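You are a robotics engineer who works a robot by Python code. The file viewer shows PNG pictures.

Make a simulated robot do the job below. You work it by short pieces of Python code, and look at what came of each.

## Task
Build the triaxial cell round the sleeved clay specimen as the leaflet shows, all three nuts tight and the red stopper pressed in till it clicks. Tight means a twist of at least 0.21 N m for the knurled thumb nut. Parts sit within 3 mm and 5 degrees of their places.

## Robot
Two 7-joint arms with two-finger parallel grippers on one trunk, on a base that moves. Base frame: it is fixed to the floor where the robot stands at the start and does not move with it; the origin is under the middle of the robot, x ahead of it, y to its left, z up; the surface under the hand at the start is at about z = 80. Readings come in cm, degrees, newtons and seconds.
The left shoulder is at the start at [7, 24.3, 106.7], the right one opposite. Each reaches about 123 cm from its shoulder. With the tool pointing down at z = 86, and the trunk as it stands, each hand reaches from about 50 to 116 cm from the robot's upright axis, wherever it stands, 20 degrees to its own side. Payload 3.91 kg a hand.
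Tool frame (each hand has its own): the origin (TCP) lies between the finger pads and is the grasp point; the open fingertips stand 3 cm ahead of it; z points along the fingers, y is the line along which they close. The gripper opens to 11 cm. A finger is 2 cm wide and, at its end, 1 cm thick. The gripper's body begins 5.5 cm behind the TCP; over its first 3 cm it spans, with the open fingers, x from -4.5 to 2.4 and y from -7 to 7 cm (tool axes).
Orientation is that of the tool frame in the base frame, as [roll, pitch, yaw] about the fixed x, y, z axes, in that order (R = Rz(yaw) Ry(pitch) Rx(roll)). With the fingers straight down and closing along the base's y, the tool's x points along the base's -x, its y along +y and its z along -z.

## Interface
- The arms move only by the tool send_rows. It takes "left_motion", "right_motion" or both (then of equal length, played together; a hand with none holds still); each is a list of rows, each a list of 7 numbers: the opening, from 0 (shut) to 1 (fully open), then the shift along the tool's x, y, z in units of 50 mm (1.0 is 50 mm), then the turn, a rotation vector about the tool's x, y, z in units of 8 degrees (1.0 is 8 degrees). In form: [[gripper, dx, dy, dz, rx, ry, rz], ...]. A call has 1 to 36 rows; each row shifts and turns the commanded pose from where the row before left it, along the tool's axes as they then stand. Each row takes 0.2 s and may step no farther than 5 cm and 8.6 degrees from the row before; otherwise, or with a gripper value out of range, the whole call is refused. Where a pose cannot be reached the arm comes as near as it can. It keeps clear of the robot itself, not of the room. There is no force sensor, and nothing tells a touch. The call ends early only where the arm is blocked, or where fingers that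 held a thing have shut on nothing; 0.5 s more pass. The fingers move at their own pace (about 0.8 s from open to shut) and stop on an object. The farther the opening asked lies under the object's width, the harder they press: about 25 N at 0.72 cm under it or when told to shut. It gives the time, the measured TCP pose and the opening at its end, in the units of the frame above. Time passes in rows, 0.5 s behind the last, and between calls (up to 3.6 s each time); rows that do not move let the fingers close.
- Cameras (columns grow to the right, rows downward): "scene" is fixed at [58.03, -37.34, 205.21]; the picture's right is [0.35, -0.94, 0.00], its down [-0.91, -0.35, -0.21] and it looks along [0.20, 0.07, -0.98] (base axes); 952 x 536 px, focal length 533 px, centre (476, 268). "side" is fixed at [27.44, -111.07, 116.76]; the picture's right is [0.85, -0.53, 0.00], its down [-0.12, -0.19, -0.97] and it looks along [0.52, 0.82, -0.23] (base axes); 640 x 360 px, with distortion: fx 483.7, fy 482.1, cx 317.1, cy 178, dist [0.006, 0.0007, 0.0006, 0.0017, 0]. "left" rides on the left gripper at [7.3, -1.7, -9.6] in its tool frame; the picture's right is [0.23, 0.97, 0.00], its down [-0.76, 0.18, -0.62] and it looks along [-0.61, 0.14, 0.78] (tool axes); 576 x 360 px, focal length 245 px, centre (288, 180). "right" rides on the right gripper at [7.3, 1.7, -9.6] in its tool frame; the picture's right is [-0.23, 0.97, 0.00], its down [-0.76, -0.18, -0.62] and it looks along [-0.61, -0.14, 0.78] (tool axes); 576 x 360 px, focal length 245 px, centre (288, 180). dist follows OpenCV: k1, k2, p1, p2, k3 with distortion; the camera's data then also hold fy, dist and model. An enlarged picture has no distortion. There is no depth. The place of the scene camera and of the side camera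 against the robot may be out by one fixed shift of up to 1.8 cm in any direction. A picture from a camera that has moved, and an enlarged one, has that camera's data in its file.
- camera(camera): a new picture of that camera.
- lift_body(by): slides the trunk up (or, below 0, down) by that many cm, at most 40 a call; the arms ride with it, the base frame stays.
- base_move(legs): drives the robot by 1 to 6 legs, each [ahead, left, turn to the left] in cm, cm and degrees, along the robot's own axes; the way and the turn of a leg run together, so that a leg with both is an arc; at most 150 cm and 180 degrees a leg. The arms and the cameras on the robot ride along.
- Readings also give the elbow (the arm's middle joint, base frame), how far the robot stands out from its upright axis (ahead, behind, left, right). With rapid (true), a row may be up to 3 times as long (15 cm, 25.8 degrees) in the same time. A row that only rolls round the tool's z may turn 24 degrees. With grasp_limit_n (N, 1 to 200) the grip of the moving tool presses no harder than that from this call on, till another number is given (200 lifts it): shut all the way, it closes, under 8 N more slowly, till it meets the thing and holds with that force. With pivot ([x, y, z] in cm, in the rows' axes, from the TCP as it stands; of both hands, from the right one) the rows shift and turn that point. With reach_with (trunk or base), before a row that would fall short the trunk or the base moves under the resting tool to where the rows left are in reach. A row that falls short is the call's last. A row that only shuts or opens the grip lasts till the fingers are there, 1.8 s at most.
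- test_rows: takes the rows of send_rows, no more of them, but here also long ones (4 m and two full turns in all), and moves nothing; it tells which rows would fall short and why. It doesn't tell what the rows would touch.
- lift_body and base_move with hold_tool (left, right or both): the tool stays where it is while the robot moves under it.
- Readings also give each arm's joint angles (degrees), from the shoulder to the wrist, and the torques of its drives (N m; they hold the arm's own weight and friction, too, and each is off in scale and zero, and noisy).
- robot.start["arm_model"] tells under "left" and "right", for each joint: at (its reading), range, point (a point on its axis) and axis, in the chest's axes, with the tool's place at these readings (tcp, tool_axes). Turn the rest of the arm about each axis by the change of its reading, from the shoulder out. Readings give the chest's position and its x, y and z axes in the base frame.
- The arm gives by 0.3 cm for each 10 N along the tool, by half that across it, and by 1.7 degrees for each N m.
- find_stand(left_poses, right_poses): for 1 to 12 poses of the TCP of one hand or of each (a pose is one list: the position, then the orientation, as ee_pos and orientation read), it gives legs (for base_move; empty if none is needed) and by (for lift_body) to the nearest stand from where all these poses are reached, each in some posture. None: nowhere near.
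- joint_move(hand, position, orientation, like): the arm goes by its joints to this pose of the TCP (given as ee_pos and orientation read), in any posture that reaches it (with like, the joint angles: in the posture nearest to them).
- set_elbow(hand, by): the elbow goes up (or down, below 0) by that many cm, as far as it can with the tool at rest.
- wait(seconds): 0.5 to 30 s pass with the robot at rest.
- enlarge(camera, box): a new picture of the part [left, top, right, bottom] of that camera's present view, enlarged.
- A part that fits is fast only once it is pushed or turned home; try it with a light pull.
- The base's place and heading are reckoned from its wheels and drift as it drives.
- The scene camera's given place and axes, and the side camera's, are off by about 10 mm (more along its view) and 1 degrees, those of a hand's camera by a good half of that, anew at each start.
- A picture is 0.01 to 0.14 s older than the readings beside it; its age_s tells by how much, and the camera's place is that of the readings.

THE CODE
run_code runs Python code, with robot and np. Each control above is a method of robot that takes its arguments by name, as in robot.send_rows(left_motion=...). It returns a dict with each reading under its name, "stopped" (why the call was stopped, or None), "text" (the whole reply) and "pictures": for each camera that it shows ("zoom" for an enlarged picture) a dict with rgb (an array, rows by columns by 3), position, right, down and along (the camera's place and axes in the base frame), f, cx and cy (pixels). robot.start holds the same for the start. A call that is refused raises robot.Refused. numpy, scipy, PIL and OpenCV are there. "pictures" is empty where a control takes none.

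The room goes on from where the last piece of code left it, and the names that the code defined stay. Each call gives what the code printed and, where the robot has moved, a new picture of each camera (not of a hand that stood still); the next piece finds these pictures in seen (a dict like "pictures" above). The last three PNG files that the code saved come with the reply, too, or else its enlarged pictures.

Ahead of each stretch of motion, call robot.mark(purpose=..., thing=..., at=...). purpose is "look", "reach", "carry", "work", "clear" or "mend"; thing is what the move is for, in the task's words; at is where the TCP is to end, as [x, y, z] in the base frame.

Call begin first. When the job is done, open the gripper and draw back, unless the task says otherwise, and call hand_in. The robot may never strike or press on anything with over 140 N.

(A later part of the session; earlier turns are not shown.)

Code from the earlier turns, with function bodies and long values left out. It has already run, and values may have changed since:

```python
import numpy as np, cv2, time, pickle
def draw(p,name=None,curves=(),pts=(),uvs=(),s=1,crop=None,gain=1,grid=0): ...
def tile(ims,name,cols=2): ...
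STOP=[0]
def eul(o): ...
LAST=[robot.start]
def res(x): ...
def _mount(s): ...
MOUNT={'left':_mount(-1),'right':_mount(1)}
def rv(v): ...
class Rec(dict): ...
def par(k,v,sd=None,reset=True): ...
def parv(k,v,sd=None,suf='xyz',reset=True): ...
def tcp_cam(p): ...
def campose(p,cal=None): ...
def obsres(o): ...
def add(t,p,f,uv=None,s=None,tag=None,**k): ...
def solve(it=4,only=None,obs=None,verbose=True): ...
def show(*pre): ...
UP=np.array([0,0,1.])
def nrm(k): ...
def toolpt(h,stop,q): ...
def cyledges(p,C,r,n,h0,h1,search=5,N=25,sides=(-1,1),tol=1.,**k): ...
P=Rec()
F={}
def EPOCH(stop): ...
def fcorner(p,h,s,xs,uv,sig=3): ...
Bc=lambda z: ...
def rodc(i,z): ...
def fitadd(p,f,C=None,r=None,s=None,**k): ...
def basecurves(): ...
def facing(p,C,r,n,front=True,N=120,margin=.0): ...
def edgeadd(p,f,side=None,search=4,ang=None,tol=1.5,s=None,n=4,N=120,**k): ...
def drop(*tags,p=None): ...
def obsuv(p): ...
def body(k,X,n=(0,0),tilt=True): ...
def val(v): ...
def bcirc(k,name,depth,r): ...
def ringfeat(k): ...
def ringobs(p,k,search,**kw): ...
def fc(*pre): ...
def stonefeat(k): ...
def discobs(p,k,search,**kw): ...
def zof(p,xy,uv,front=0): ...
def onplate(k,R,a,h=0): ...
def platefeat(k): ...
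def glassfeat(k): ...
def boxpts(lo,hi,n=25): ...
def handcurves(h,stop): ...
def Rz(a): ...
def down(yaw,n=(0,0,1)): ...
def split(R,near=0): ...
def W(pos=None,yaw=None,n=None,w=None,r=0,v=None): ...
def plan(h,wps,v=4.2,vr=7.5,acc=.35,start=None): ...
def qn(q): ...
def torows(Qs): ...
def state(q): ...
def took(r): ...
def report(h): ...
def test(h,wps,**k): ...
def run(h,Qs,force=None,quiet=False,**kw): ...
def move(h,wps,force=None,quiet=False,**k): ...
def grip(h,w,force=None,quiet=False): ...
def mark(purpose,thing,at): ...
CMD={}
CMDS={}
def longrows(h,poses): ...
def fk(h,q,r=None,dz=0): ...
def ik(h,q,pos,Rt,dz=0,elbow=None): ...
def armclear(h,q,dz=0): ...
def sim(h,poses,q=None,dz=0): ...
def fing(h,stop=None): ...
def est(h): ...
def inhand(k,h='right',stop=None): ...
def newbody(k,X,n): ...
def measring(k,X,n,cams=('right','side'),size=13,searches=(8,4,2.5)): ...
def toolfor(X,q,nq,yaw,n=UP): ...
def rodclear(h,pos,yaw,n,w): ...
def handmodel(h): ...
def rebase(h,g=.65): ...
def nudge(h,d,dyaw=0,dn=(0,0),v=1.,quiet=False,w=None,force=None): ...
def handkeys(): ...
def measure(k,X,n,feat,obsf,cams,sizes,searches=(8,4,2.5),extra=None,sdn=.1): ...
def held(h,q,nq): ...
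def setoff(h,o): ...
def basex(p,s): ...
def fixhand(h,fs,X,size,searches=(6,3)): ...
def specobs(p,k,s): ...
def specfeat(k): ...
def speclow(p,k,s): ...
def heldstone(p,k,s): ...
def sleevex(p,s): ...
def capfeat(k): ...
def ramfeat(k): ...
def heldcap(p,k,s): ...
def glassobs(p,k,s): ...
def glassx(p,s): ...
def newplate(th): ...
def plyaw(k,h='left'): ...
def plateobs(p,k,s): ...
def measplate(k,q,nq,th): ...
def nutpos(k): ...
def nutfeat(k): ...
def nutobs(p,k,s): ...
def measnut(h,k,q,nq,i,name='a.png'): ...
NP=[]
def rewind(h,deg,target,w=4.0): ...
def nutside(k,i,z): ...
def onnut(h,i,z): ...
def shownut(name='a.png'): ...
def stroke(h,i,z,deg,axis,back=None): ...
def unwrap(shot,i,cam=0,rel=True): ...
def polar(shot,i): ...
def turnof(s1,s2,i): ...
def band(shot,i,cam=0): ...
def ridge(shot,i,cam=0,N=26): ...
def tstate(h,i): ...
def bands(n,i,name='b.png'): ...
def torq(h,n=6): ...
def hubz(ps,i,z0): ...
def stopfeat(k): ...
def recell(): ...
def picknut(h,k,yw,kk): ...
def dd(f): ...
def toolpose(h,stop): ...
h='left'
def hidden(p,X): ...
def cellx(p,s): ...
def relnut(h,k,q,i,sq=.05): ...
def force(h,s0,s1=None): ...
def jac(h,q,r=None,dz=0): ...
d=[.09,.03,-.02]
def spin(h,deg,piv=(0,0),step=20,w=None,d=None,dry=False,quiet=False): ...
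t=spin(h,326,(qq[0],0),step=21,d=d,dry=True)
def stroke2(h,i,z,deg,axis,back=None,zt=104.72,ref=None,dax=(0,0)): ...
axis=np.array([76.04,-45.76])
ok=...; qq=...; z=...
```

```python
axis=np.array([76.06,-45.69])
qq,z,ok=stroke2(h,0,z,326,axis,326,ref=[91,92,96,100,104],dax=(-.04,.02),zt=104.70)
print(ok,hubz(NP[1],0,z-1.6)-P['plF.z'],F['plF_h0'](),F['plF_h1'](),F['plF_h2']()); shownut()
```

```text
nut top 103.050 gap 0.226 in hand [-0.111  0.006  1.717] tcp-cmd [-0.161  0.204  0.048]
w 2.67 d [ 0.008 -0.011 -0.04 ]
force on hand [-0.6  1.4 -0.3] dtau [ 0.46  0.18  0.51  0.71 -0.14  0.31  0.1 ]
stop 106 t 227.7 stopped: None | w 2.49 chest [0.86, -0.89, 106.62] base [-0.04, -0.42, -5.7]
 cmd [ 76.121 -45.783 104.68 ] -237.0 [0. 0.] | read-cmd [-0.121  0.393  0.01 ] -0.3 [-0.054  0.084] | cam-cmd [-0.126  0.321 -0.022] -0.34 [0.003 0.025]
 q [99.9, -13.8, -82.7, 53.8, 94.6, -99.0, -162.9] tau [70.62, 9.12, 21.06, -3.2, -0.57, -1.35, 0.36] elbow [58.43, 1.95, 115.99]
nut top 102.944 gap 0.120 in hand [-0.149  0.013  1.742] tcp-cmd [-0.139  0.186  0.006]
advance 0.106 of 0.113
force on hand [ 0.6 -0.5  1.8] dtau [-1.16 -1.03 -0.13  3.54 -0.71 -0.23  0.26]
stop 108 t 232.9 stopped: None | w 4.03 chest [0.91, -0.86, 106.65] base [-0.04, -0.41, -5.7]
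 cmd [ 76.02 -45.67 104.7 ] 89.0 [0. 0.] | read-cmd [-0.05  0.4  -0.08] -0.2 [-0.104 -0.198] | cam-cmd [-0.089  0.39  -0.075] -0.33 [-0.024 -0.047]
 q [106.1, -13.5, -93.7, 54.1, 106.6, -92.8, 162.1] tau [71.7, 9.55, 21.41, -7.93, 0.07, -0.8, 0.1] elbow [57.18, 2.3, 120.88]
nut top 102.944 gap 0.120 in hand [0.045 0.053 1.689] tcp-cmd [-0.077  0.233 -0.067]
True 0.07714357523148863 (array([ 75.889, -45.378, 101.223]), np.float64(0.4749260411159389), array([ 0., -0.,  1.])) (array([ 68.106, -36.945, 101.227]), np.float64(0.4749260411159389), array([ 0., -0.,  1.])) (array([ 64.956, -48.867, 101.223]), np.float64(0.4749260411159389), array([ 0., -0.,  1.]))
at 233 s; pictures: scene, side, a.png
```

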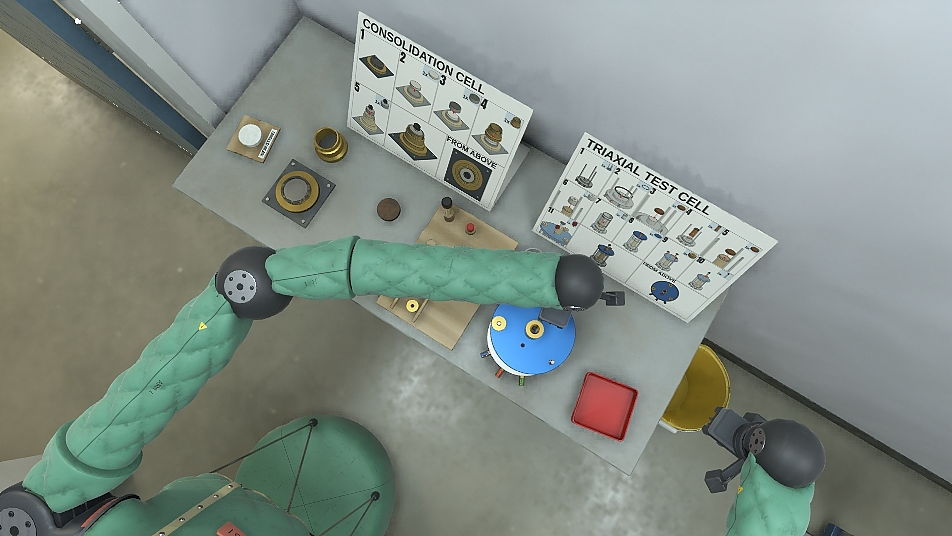

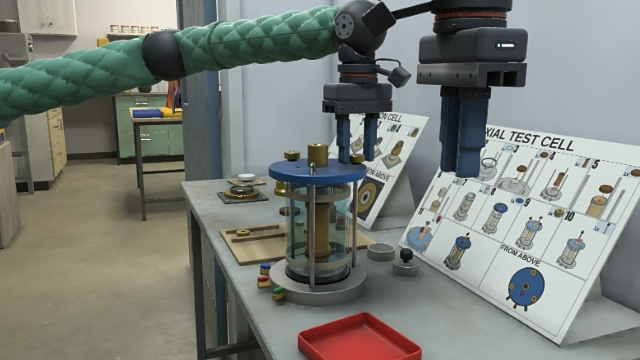

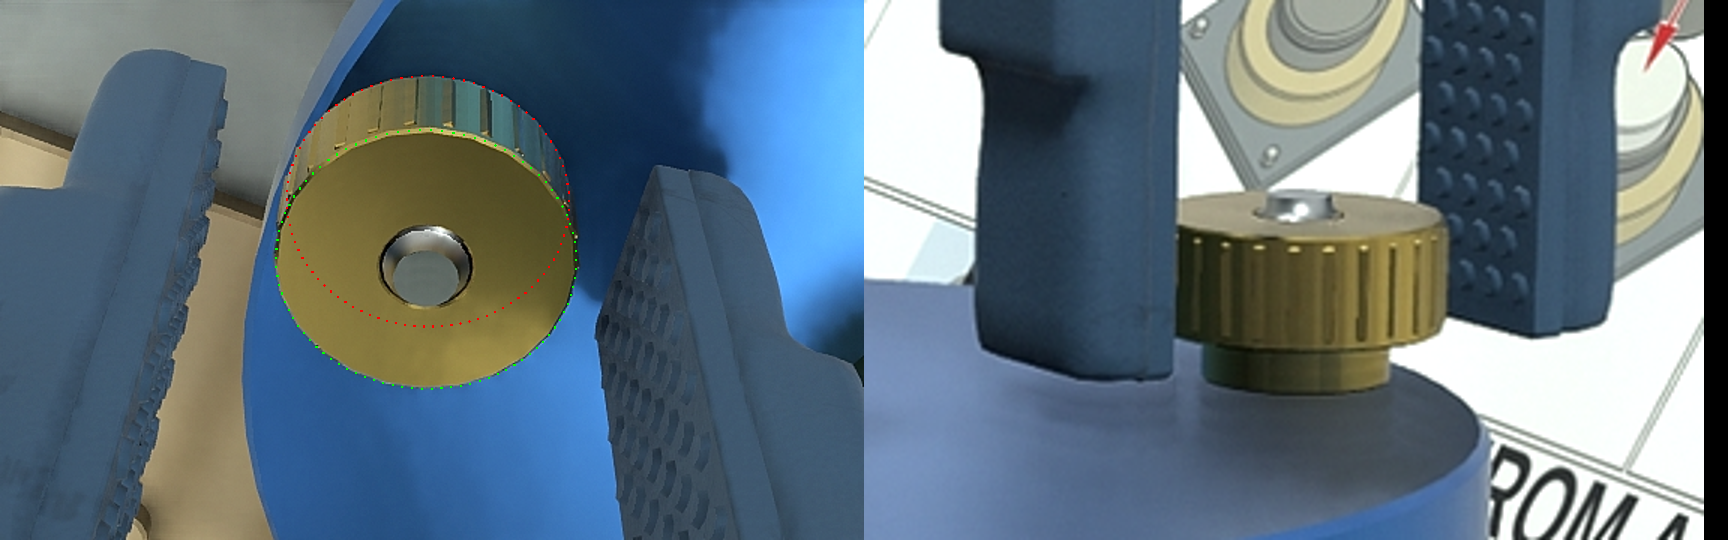

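```python
REF=[91,92,96,100,104,108]
grip(h,0,quiet=True); qq,z=onnut(h,0,z); tstate(h,0)
c=CMD[h]; pv=c['pos']+down(c['yaw'],c['n'])@[qq[0],0,0]; d=np.r_[np.clip(axis-pv[:2],-.08,.08),-.03]; print(d)
spin(h,225,(qq[0],0),step=19,d=d); qq,z=onnut(h,0,z-.07); tstate(h,0); force(h,REF); print(hubz(NP[1],0,z-1.6)-P['plF.z']); shownut()
```

```text
nut top 102.942 gap 0.118 in hand [0.074 0.009 1.703] tcp-cmd [-0.124  0.265 -0.056]
   >> yaw 88.7 lag -0.30 tau7 0.34 ridge abs 9.4 rel 3.8 w 2.68
[ 0.041  0.054 -0.03 ]
stop 110 t 236.5 stopped: None | w 2.73 chest [0.9, -0.84, 106.63] base [-0.04, -0.41, -5.7]
 cmd [ 76.007 -45.741 104.67 ] -136.0 [0. 0.] | read-cmd [-0.037  0.471  0.   ] 0.4 [0.001 0.141] | cam-cmd [-0.044  0.304  0.055] 0.36 [-0.096  0.019]
 q [101.1, -13.5, -84.9, 54.2, 97.0, -97.7, -61.3] tau [71.76, 4.65, 19.73, -1.9, -0.1, -0.75, 0.15] elbow [58.05, 2.19, 117.29]
nut top 102.898 gap 0.074 in hand [-0.07   0.004  1.81 ] tcp-cmd [-0.073  0.314  0.038]
   >> yaw -135.6 lag 0.36 tau7 0.15 ridge abs 12.3 rel 9.5 w 2.73
force on hand [2.4 3.  3.5] dtau [-0.01 -5.4  -1.5   5.04 -0.23  0.32  0.05]
0.033927558565522986
at 236 s; pictures: scene, left, side, a.png
```

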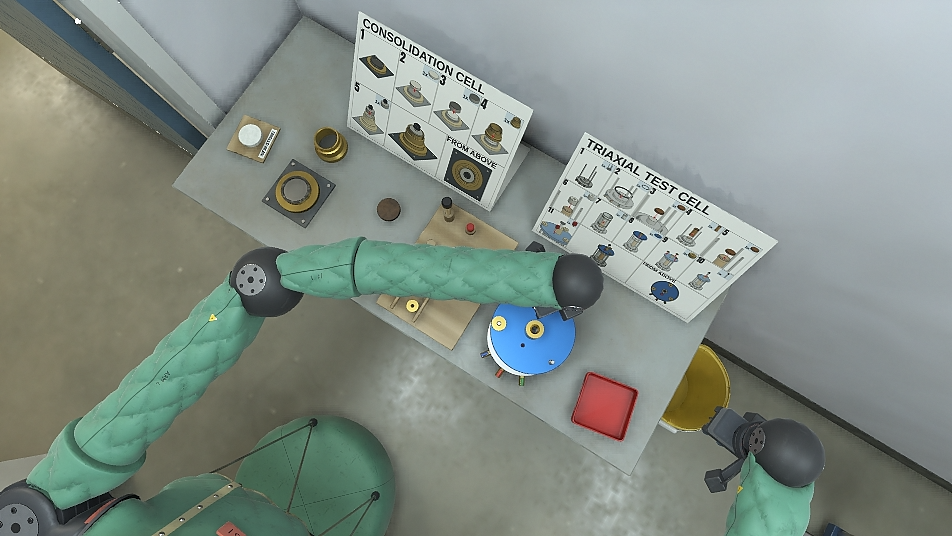

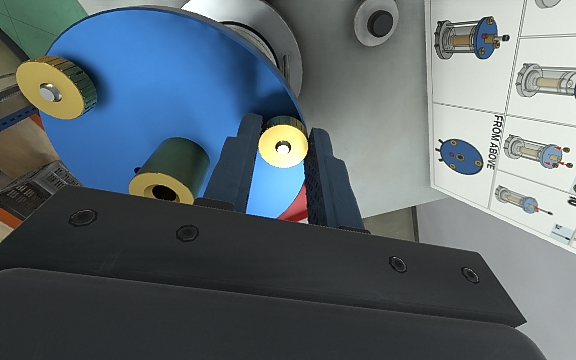

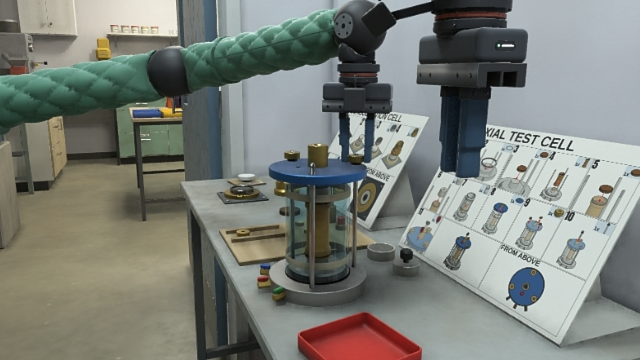

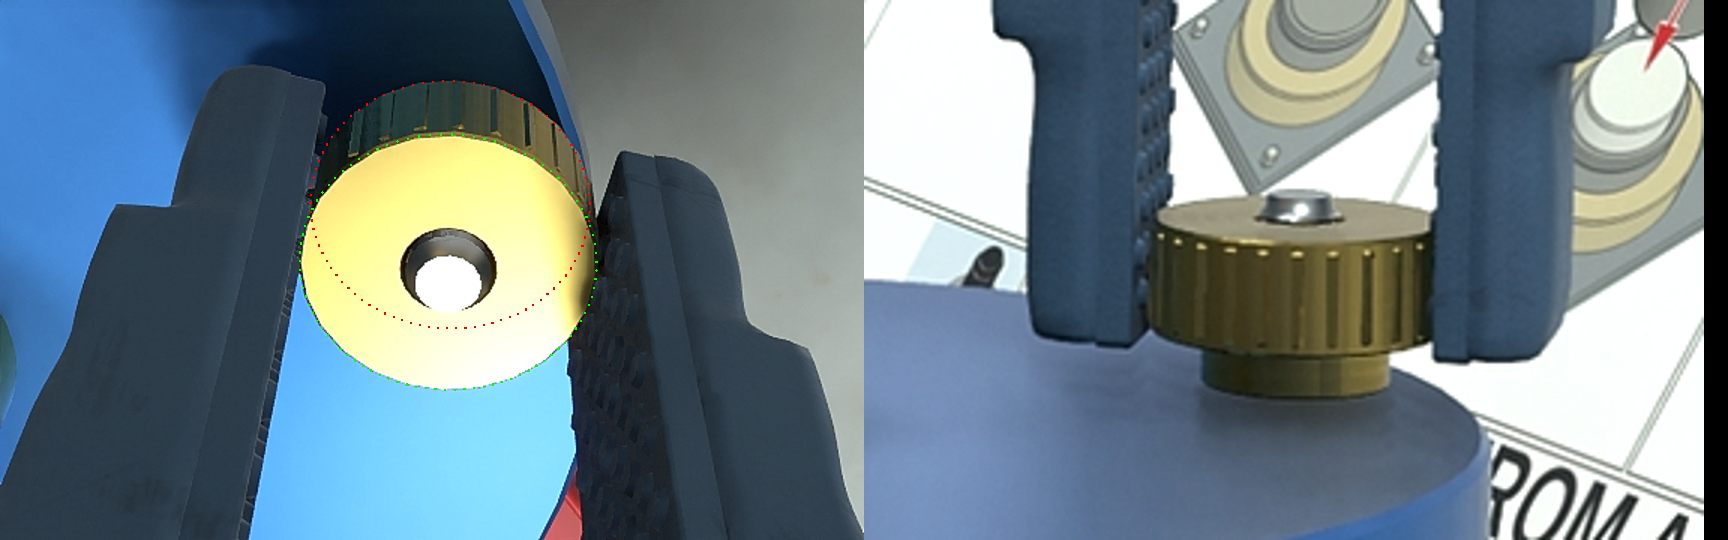

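```python
ps0=NP[1]
spin(h,33,(qq[0],0),step=6,d=[.04,.04,0]); qq,z=onnut(h,0,z); tstate(h,0); force(h,REF); print(hubz(NP[1],0,z-1.6)-P['plF.z'])
tile([draw(p,s=4,crop=(220,140,430,260),gain=1.5) for p in (ps0,NP[1])],'a.png',1)
```

```text
stop 111 t 238.2 stopped: None | w 2.55 chest [0.93, -0.82, 106.45] base [-0.04, -0.41, -5.7]
 cmd [ 76.065 -45.736 104.67 ] -169.0 [0. 0.] | read-cmd [-0.105  0.426 -0.05 ] 0.5 [-0.078 -0.118] | cam-cmd [-0.184  0.234 -0.08 ] 0.41 [-0.029 -0.126]
 q [100.6, -13.7, -83.9, 53.9, 95.9, -98.5, -94.2] tau [72.57, 4.34, 21.63, -1.61, 0.12, -0.77, -0.14] elbow [58.41, 1.94, 116.4]
nut top 102.904 gap 0.079 in hand [-0.037  0.003  1.736] tcp-cmd [-0.14   0.263 -0.03 ]
   >> yaw -168.6 lag 0.41 tau7 -0.14 ridge abs 9.8 rel 12.2 w 2.55
force on hand [3.5 3.2 0.8] dtau [ 0.8  -5.71  0.4   5.33 -0.01  0.3  -0.24]
0.027797447032426703
at 238 s; pictures: scene, left, side, a.png
```

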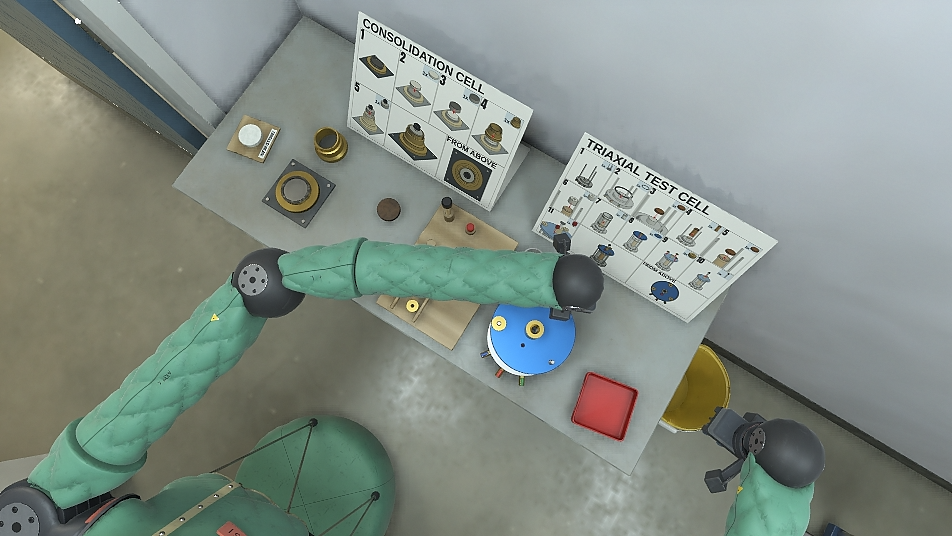

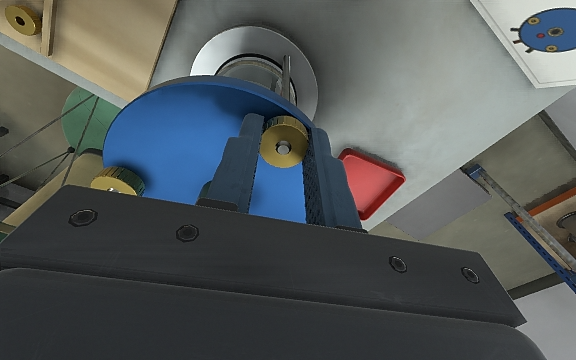

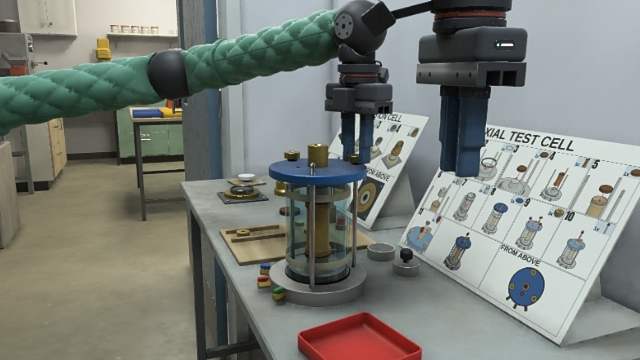

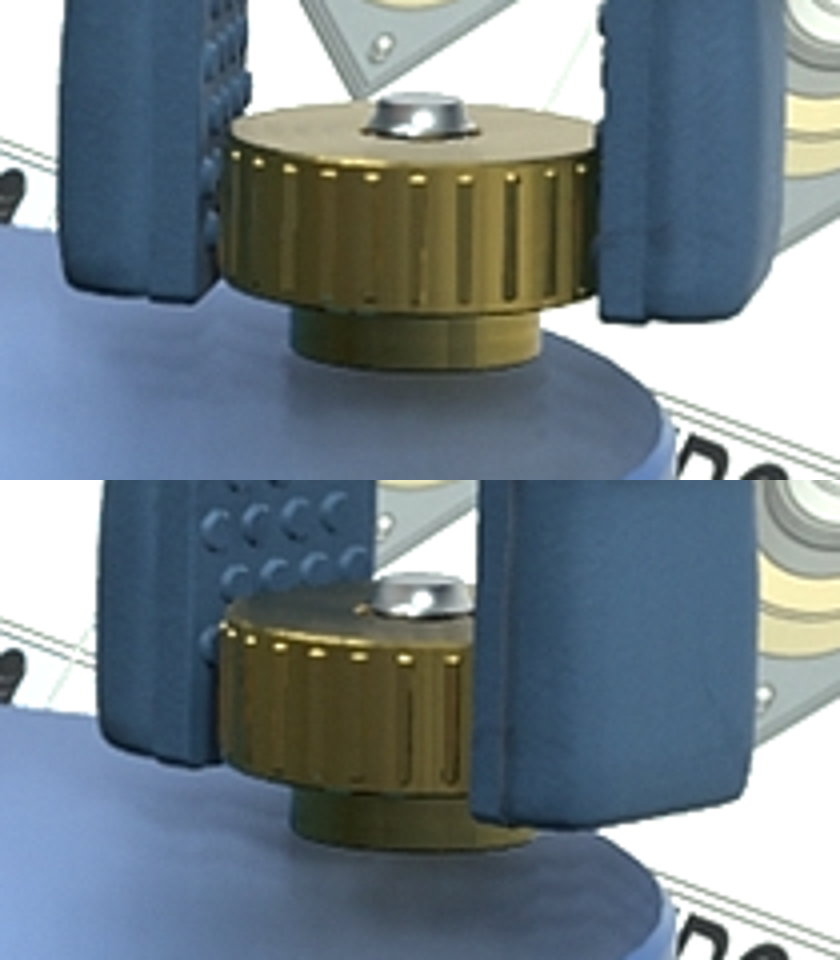

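```python
ps1=NP[1]
spin(h,12,(qq[0],0),step=4,d=[.03,.03,0]); qq,z=onnut(h,0,z); tstate(h,0); force(h,REF); print(hubz(NP[1],0,z-1.6)-P['plF.z'])
tile([draw(p,s=4,crop=(220,140,430,260),gain=1.5) for p in (ps1,NP[1])],'a.png',1)
```

```text
stop 112 t 239.2 stopped: None | w 2.67 chest [1.05, -0.83, 106.61] base [-0.04, -0.41, -5.7]
 cmd [ 76.096 -45.714 104.67 ] -181.0 [0. 0.] | read-cmd [-0.066  0.394 -0.13 ] 0.2 [-0.303 -0.196] | cam-cmd [-0.004  0.274 -0.119] 0.4 [-0.442 -0.095]
 q [100.7, -13.6, -84.1, 54.2, 95.8, -98.2, -106.2] tau [72.71, 4.89, 21.83, -0.94, 0.48, -1.05, -0.26] elbow [58.3, 2.09, 116.58]
nut top 102.891 gap 0.067 in hand [-0.146  0.006  1.737] tcp-cmd [-0.073  0.235 -0.041]
   >> yaw -180.6 lag 0.40 tau7 -0.26 ridge abs 7.5 rel 8.1 w 2.67
force on hand [5.3 1.9 0.3] dtau [ 0.94 -5.16  0.6   6.    0.35  0.02 -0.36]
0.026274056015850533
at 239 s; pictures: scene, left, side, a.png
```

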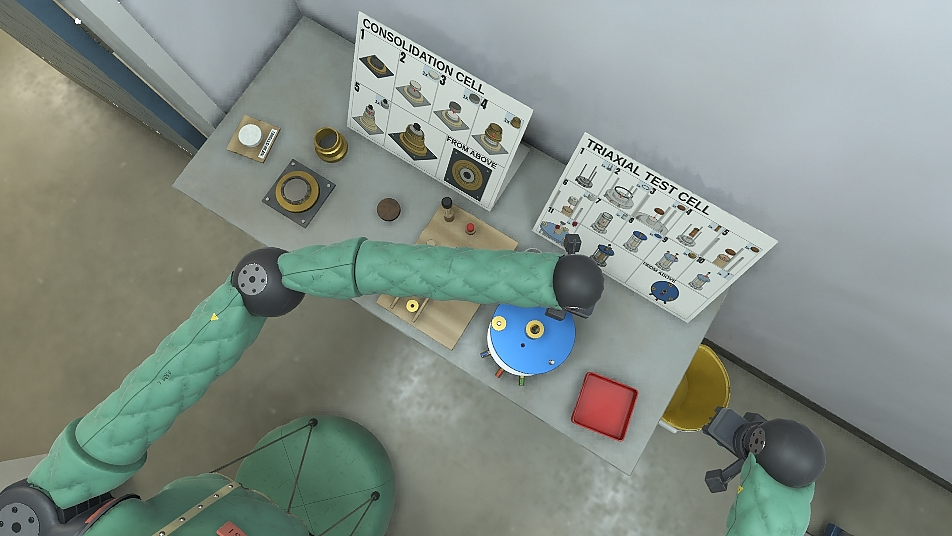

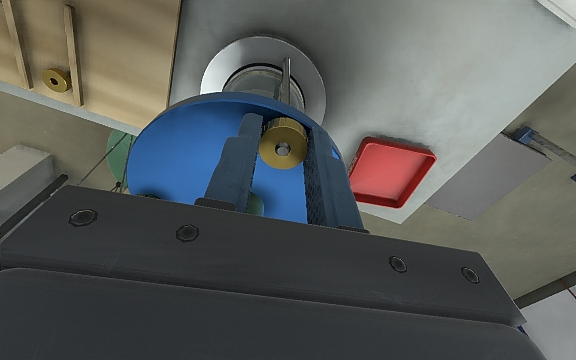

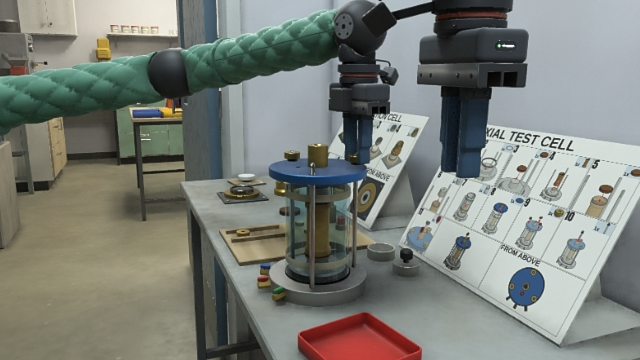

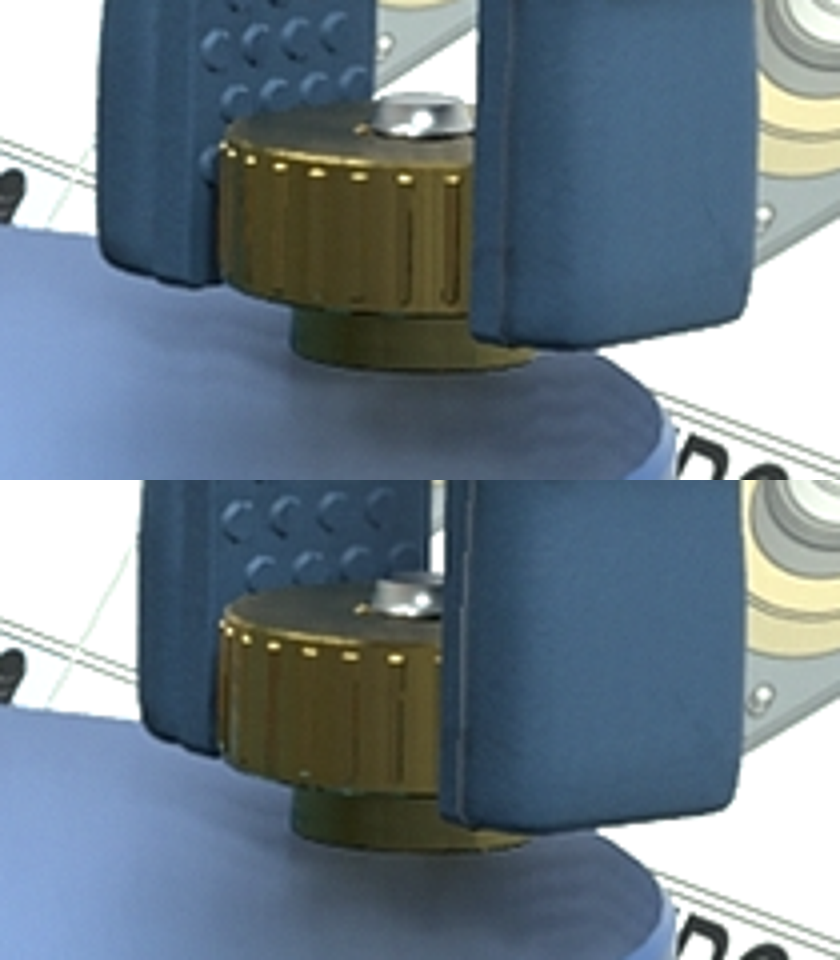

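```python
c=CMD[h]['pos'].copy(); N2=nutpos('n2'); print(N2); yw=-101
H=N2+[0,0,1.92+2.6]
wps=[W(c+[0,0,4.2],-181,UP,w=4.2,r=1.8),W([69,-24,107.5],-135,UP,r=7),W(H+[0,0,4],yw,UP,r=2.5),W(H,yw,UP)]
r=test(h,wps)
if 'every row' in r['text']:
    mark('clear','second thumb nut',c+[0,0,4]); grip(h,4.2,quiet=True); print(LAST[0]['left_joint torques']); qq,z=onnut(h,0,z); tstate(h,0); print(hubz(NP[1],0,z-1.6)-P['plF.z'])
    rebase(h,.6); c=CMD[h]['pos'].copy(); wps[0]=W(c+[0,0,4.2],-181,UP,w=4.2,r=1.8)
    mark('reach','third thumb nut',N2+[0,0,1.9]); move(h,wps,vr=8.3)
    pc=recell()
    p1=fixhand(h,[('n2_h',None,dict(pol=1))],N2,6,searches=(20,4)); t,R=toolpose(h,STOP[0]); print(R.T@(N2-t))
    tile([draw(p1,curves=fc('n2_h'),s=1.6),draw(pc,curves=fc('plF_hi','rtc','plF_s','plF_bush'),s=1)],'a.png',2)
```

```text
[ 66.874 -17.281  82.615]
16 rows: every row is in reach
[71.3, 5.46, 22.25, -2.14, 0.1, -1.06, 0.21]
nut top 102.900 gap 0.076 in hand [ 0.009 -0.041  1.791] tcp-cmd [-0.213  0.19   0.021]
   >> yaw -181.1 lag -0.14 tau7 0.21 ridge abs 7.2 rel 8.3 w 4.16
0.02527170230226261
 err [-0.213  0.19   0.021 -0.144  0.086 -0.107] offset in all [-0.108  0.211  0.196 -0.242  0.216 -0.228]
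stop 114 t 243.8 stopped: None | w 4.16 chest [0.88, -0.61, 106.7] base [-0.04, -0.41, -5.7]
 cmd [ 66.874 -17.281  87.135] -101.0 [0. 0.] | read-cmd [ 0.336  0.311 -0.355] 0.0 [-0.294  0.057] | cam-cmd [ 0.192  0.243 -0.321] -0.09 [-0.121 -0.046]
 q [92.4, 20.3, -92.9, 104.7, 91.0, -87.0, -10.9] tau [67.55, -1.19, 27.34, -1.13, 0.13, -1.16, 0.2] elbow [62.61, 33.23, 108.4]
rtc0 scene d [ 0.005 -0.002  0.   ] r 0.302 (0.302) n 40
rtc1 scene d [ 0.002 -0.002  0.   ] r 0.304 (0.302) n 40
rtc2 scene d [ 0.001 -0.     0.   ] r 0.300 (0.302) n 40
obs 7 rms 0.49 bad []
cell moved [ 0.002 -0.002 -0.005  0.005 -0.012 -0.051]
obs 1 rms 0.62 bad []
[-0.151 -0.301  4.193]
at 244 s; pictures: scene, left, side, a.png
```

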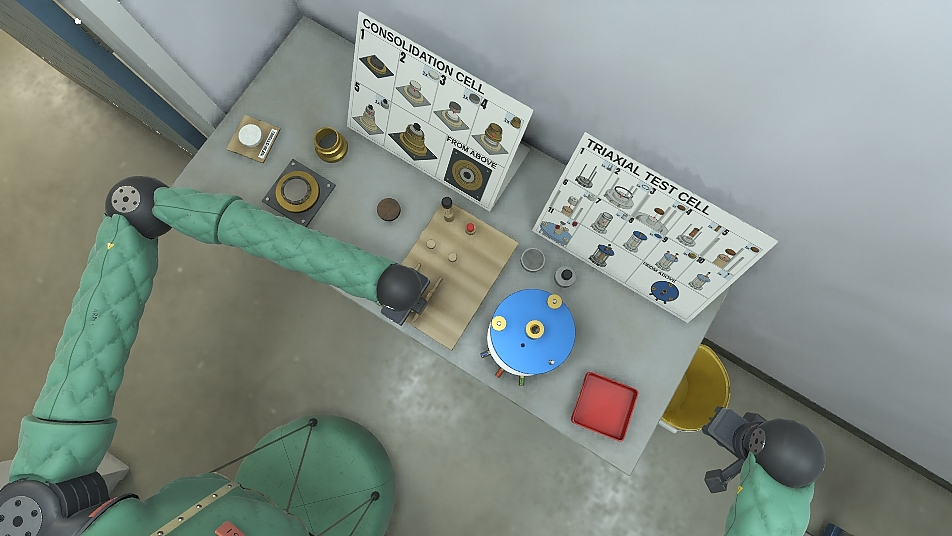

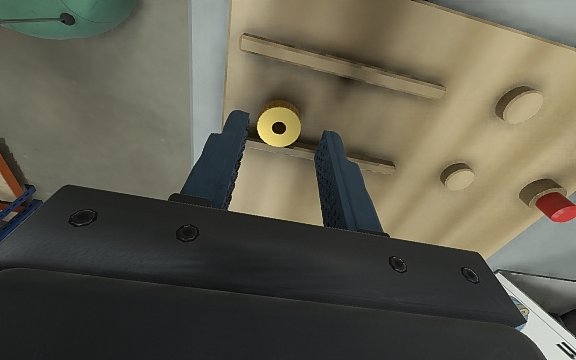

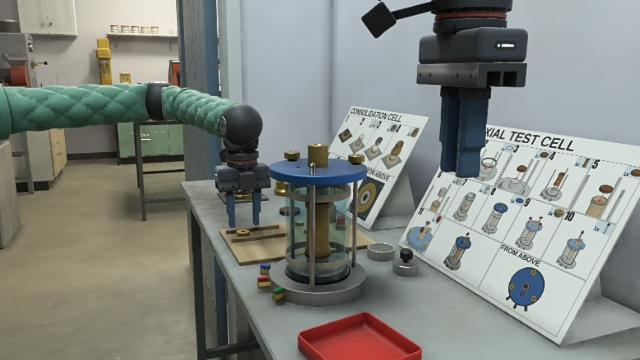

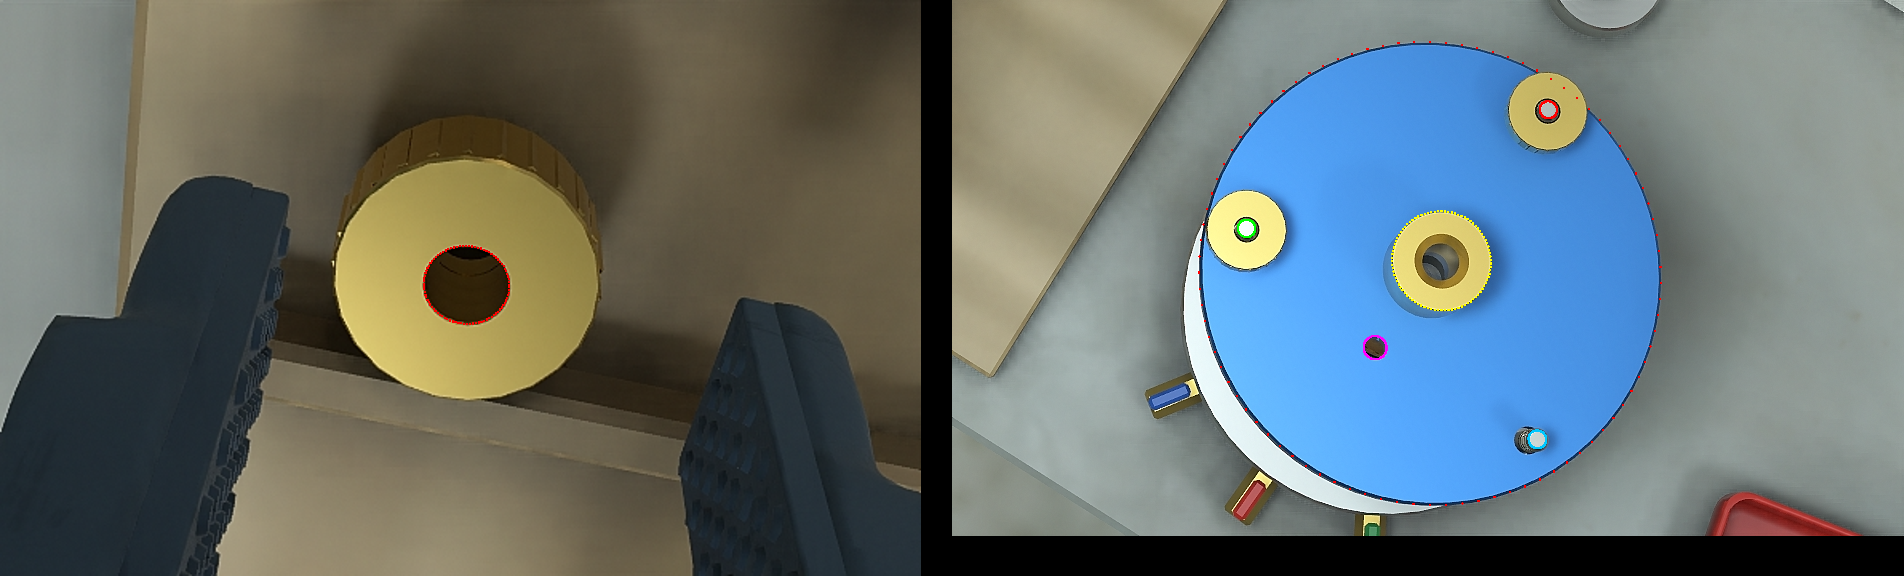

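```python
rebase(h,.55); q,nq=picknut(h,'n2',yw,'m3p')
for y in (70,74,78):
    T=rodc(2,P['B.z4']+2.4)-down(y)@q
    sim(h,[np.r_[66,-20,108,-40],np.r_[T,y]])
```

```text
err [ 0.315  0.087 -0.326 -0.083 -0.118 -0.042] offset in all [ 0.065  0.259  0.016 -0.287  0.152 -0.251]
 err [ 0.142  0.039 -0.147 -0.037 -0.053 -0.019] offset in all [ 0.129  0.277 -0.05  -0.304  0.128 -0.259]
stop 115 t 245.1 stopped: None | w 4.16 chest [0.88, -0.61, 106.7] base [-0.04, -0.42, -5.7]
 cmd [ 66.874 -17.281  84.515] -101.0 [0. 0.] | read-cmd [0.016 0.051 0.055] 0.0 [-0.294  0.057] | cam-cmd [-0.02  -0.13   0.178] 0.01 [-0.148  0.095]
 q [91.1, 20.1, -93.7, 104.9, 89.5, -86.1, -10.4] tau [67.31, -1.22, 26.51, -0.14, 0.17, -1.17, 0.46] elbow [62.67, 33.15, 107.26]
obs 1 rms 0.56 bad []
[ 0.111 -0.028  1.953]
stop 116 t 246.1 stopped: None | w 2.69 chest [0.88, -0.61, 106.7] base [-0.04, -0.42, -5.7]
 cmd [ 66.874 -17.281  84.515] -101.0 [0. 0.] | read-cmd [-0.004  0.101  0.035] -0.0 [-0.215 -0.06 ] | cam-cmd [ 0.059 -0.05   0.113] 0.12 [-0.117 -0.02 ]
 q [91.0, 20.1, -93.7, 104.9, 89.5, -86.2, -10.4] tau [69.56, -0.88, 25.99, -0.8, 0.28, -0.95, 0.36] elbow [62.67, 33.15, 107.26]
obs 3 rms 0.76 bad []
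m3p.x=66.980(0.045) m3p.y=-17.399(0.052) m3p.z=82.600(0.064) m3p.nx=-0.001(0.005) m3p.ny=0.003(0.005)
[0.008 0.004 1.989] [ 0.004  0.001 -1.   ]
[ 66 -20 108 -40] q [105.  16. -86.  98. 106. -96.  49.] elbow [ 61.  29. 121.] clear 24.1
[ 64.965 -48.96  107.413  70.   ] q [112. -16. -96.  61. 114. -90. 152.] elbow [ 55.   0. 125.] clear 18.0
[ 66 -20 108 -40] q [105.  16. -86.  98. 106. -96.  49.] elbow [ 61.  29. 121.] clear 24.1
[ 64.964 -48.96  107.413  74.   ] q [112. -16. -96.  61. 114. -90. 156.] elbow [ 55.   0. 125.] clear 18.0
[ 66 -20 108 -40] q [105.  16. -86.  98. 106. -96.  49.] elbow [ 61.  29. 121.] clear 24.1
[ 64.964 -48.959 107.413  78.   ] q [112. -16. -97.  61. 115. -89. 160.] elbow [ 55.   0. 126.] clear 18.0
at 246 s; pictures: scene, left, side, 717_zoom.png, 720_zoom.png
```

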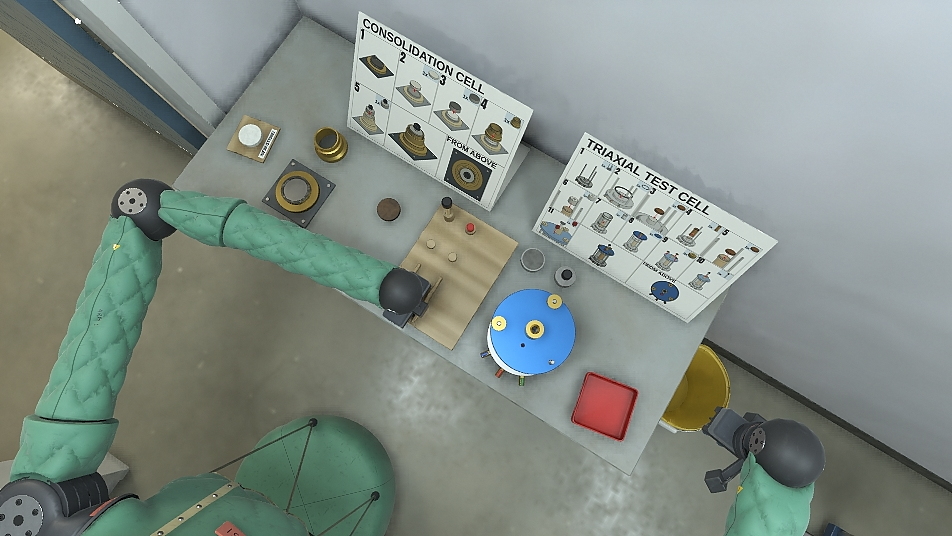

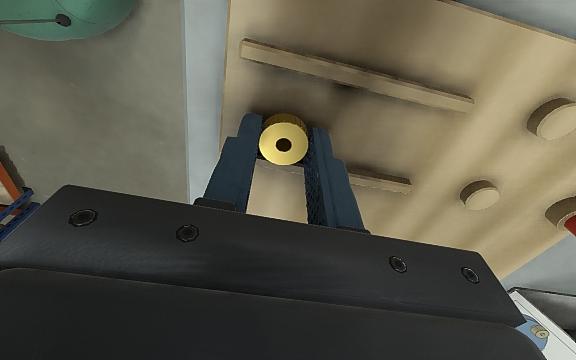

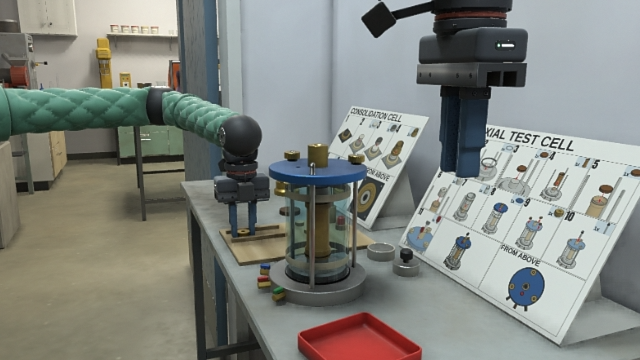

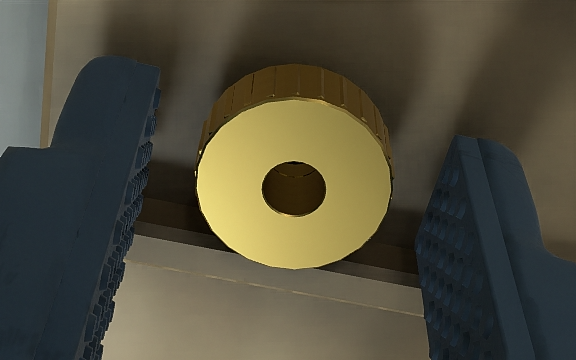

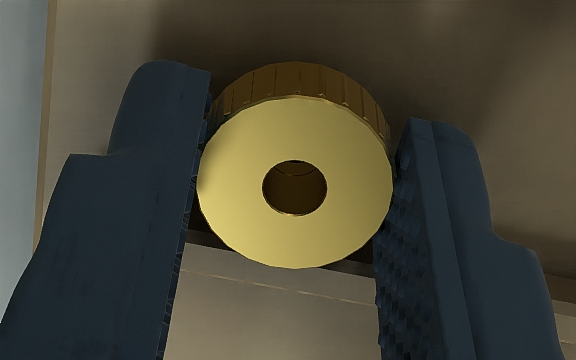

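```python
i=2; yw=77; q=np.array([.04,0,1.94])
T=rodc(i,P['B.z4']+2.25)-down(yw)@q+[.15,0,-.1]; c=CMD[h]['pos'].copy()
wps=[W(c+[0,0,3.5],-98,UP,r=2),W([66.3,-21,108.8],-20,UP,r=8),W(T+[0,0,1.6],yw-5,UP,r=1.4),W(T,yw,UP)]
r=test(h,wps)
rows=longrows(h,[np.r_[66.3,-21,108.8,-20],np.r_[T,yw],np.r_[T-[0,0,2.3],yw],np.r_[T-[0,0,2.3],yw-110],np.r_[T-[0,0,2.3],yw-220],np.r_[T-[0,0,2.3],yw-326]])
t=robot.test_rows(left_motion=rows)['text']; print(t)
if 'every row' in r['text'] and 'every row' in t:
    mark('carry','third thumb nut',T-[0,0,2.])
    move(h,wps,vr=8.3)
    q2,nq2,e=measnut(h,'m3a',q,nq,i)
```

```text
28 rows: every row is in reach
every row is in reach
stop 117 t 251.8 stopped: None | w 2.69 chest [0.73, -0.77, 106.53] base [-0.05, -0.42, -5.7]
 cmd [ 65.117 -48.927 107.114] 77.0 [0. 0.] | read-cmd [0.063 0.247 0.036] -0.2 [-0.195  0.046] | cam-cmd [-0.042  0.118  0.076] -0.17 [-0.107 -0.002]
 q [112.7, -14.6, -96.0, 64.3, 114.3, -88.8, 160.2] tau [64.55, 14.79, 21.55, -9.55, 0.36, -1.08, -0.07] elbow [55.04, 1.45, 126.18]
obs 2 rms 2.46 bad [('plF_bush', 'left', 475, np.float64(3.4))]
obs 7 rms 1.67 bad [('plF_bush', 'left', 475, np.float64(3.5))]
m3a.x=65.079(0.019) m3a.y=-48.857(0.027) m3a.z=105.232(0.011) m3a.nx=-0.002(0.007) m3a.ny=-0.004(0.006)
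(array([0.007, 0.   , 1.992]), array([ 0.005,  0.   , -1.   ])) hub - rod top [0.125 0.115 0.608] by hand [0.116 0.076 0.66 ] gap to plate 2.408
at 252 s; pictures: scene, left, side, a.png
```

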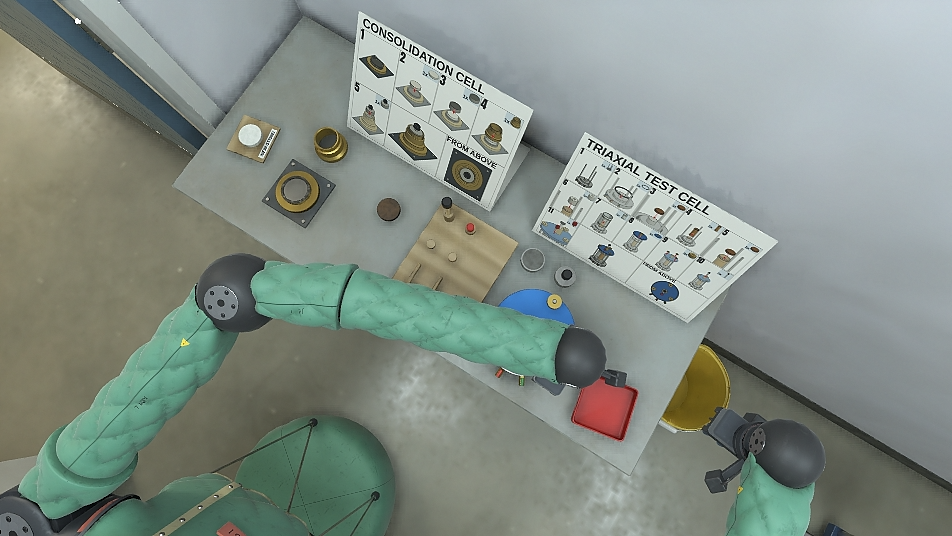

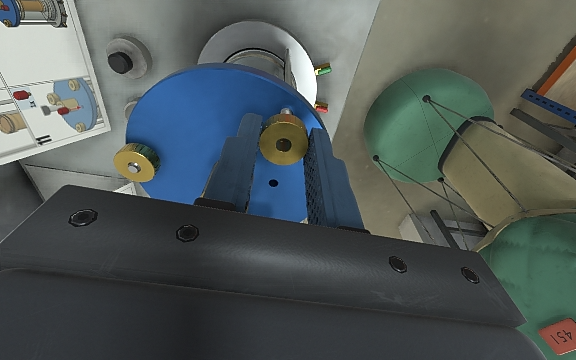

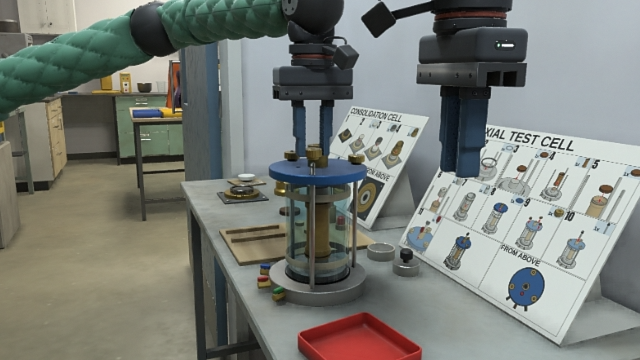

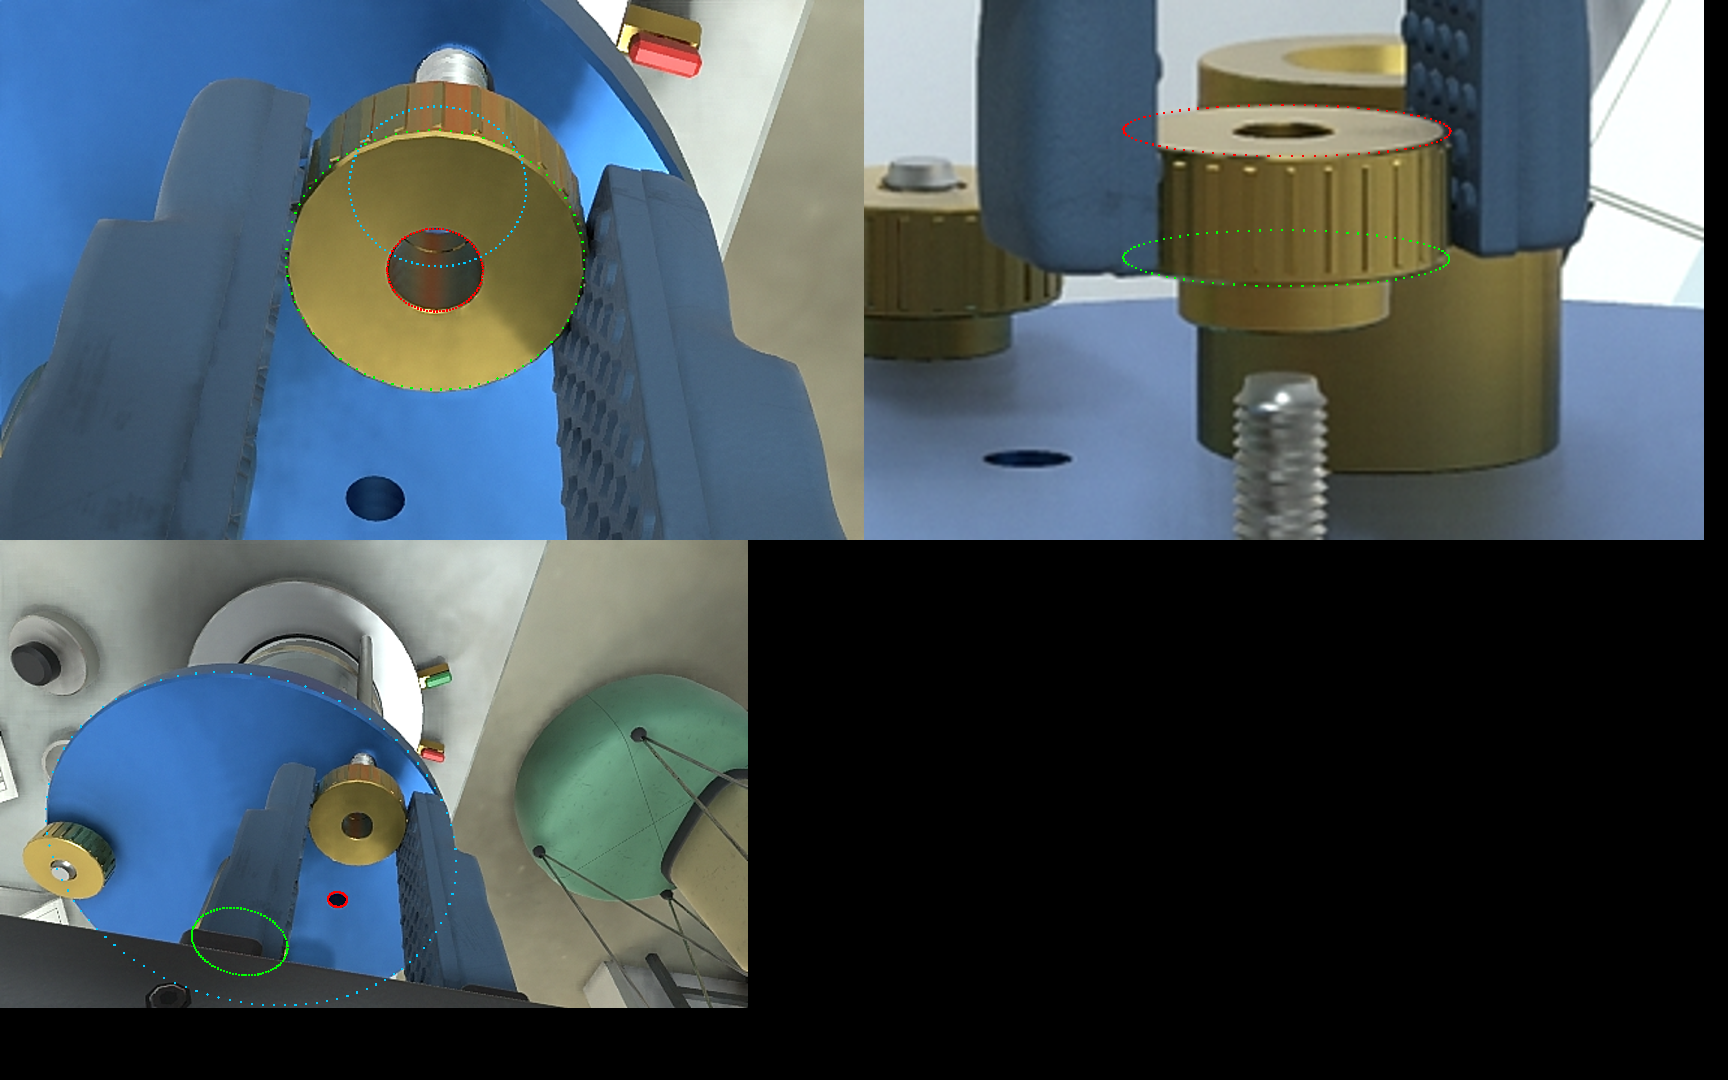

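```python
def cellx(p,s):
    if p['cam'] in MOUNT:
        edgeadd(p,'plF_lo','front',s,minc=6); edgeadd(p,'plF_s',None,s,pol=1,N=40); edgeadd(p,'rtc0',None,min(s,4),N=40)
q2,nq2,e=measnut(h,'m3b',q,nq,i)
```

```text
obs 3 rms 0.63 bad []
obs 8 rms 1.05 bad []
m3b.x=65.054(0.014) m3b.y=-48.895(0.016) m3b.z=105.237(0.010) m3b.nx=-0.003(0.007) m3b.ny=-0.003(0.006)
(array([ 0.028, -0.003,  1.955]), array([ 0.004,  0.001, -1.   ])) hub - rod top [0.101 0.076 0.613] by hand [0.092 0.059 0.628] gap to plate 2.413
at 252 s; pictures: a.png
```

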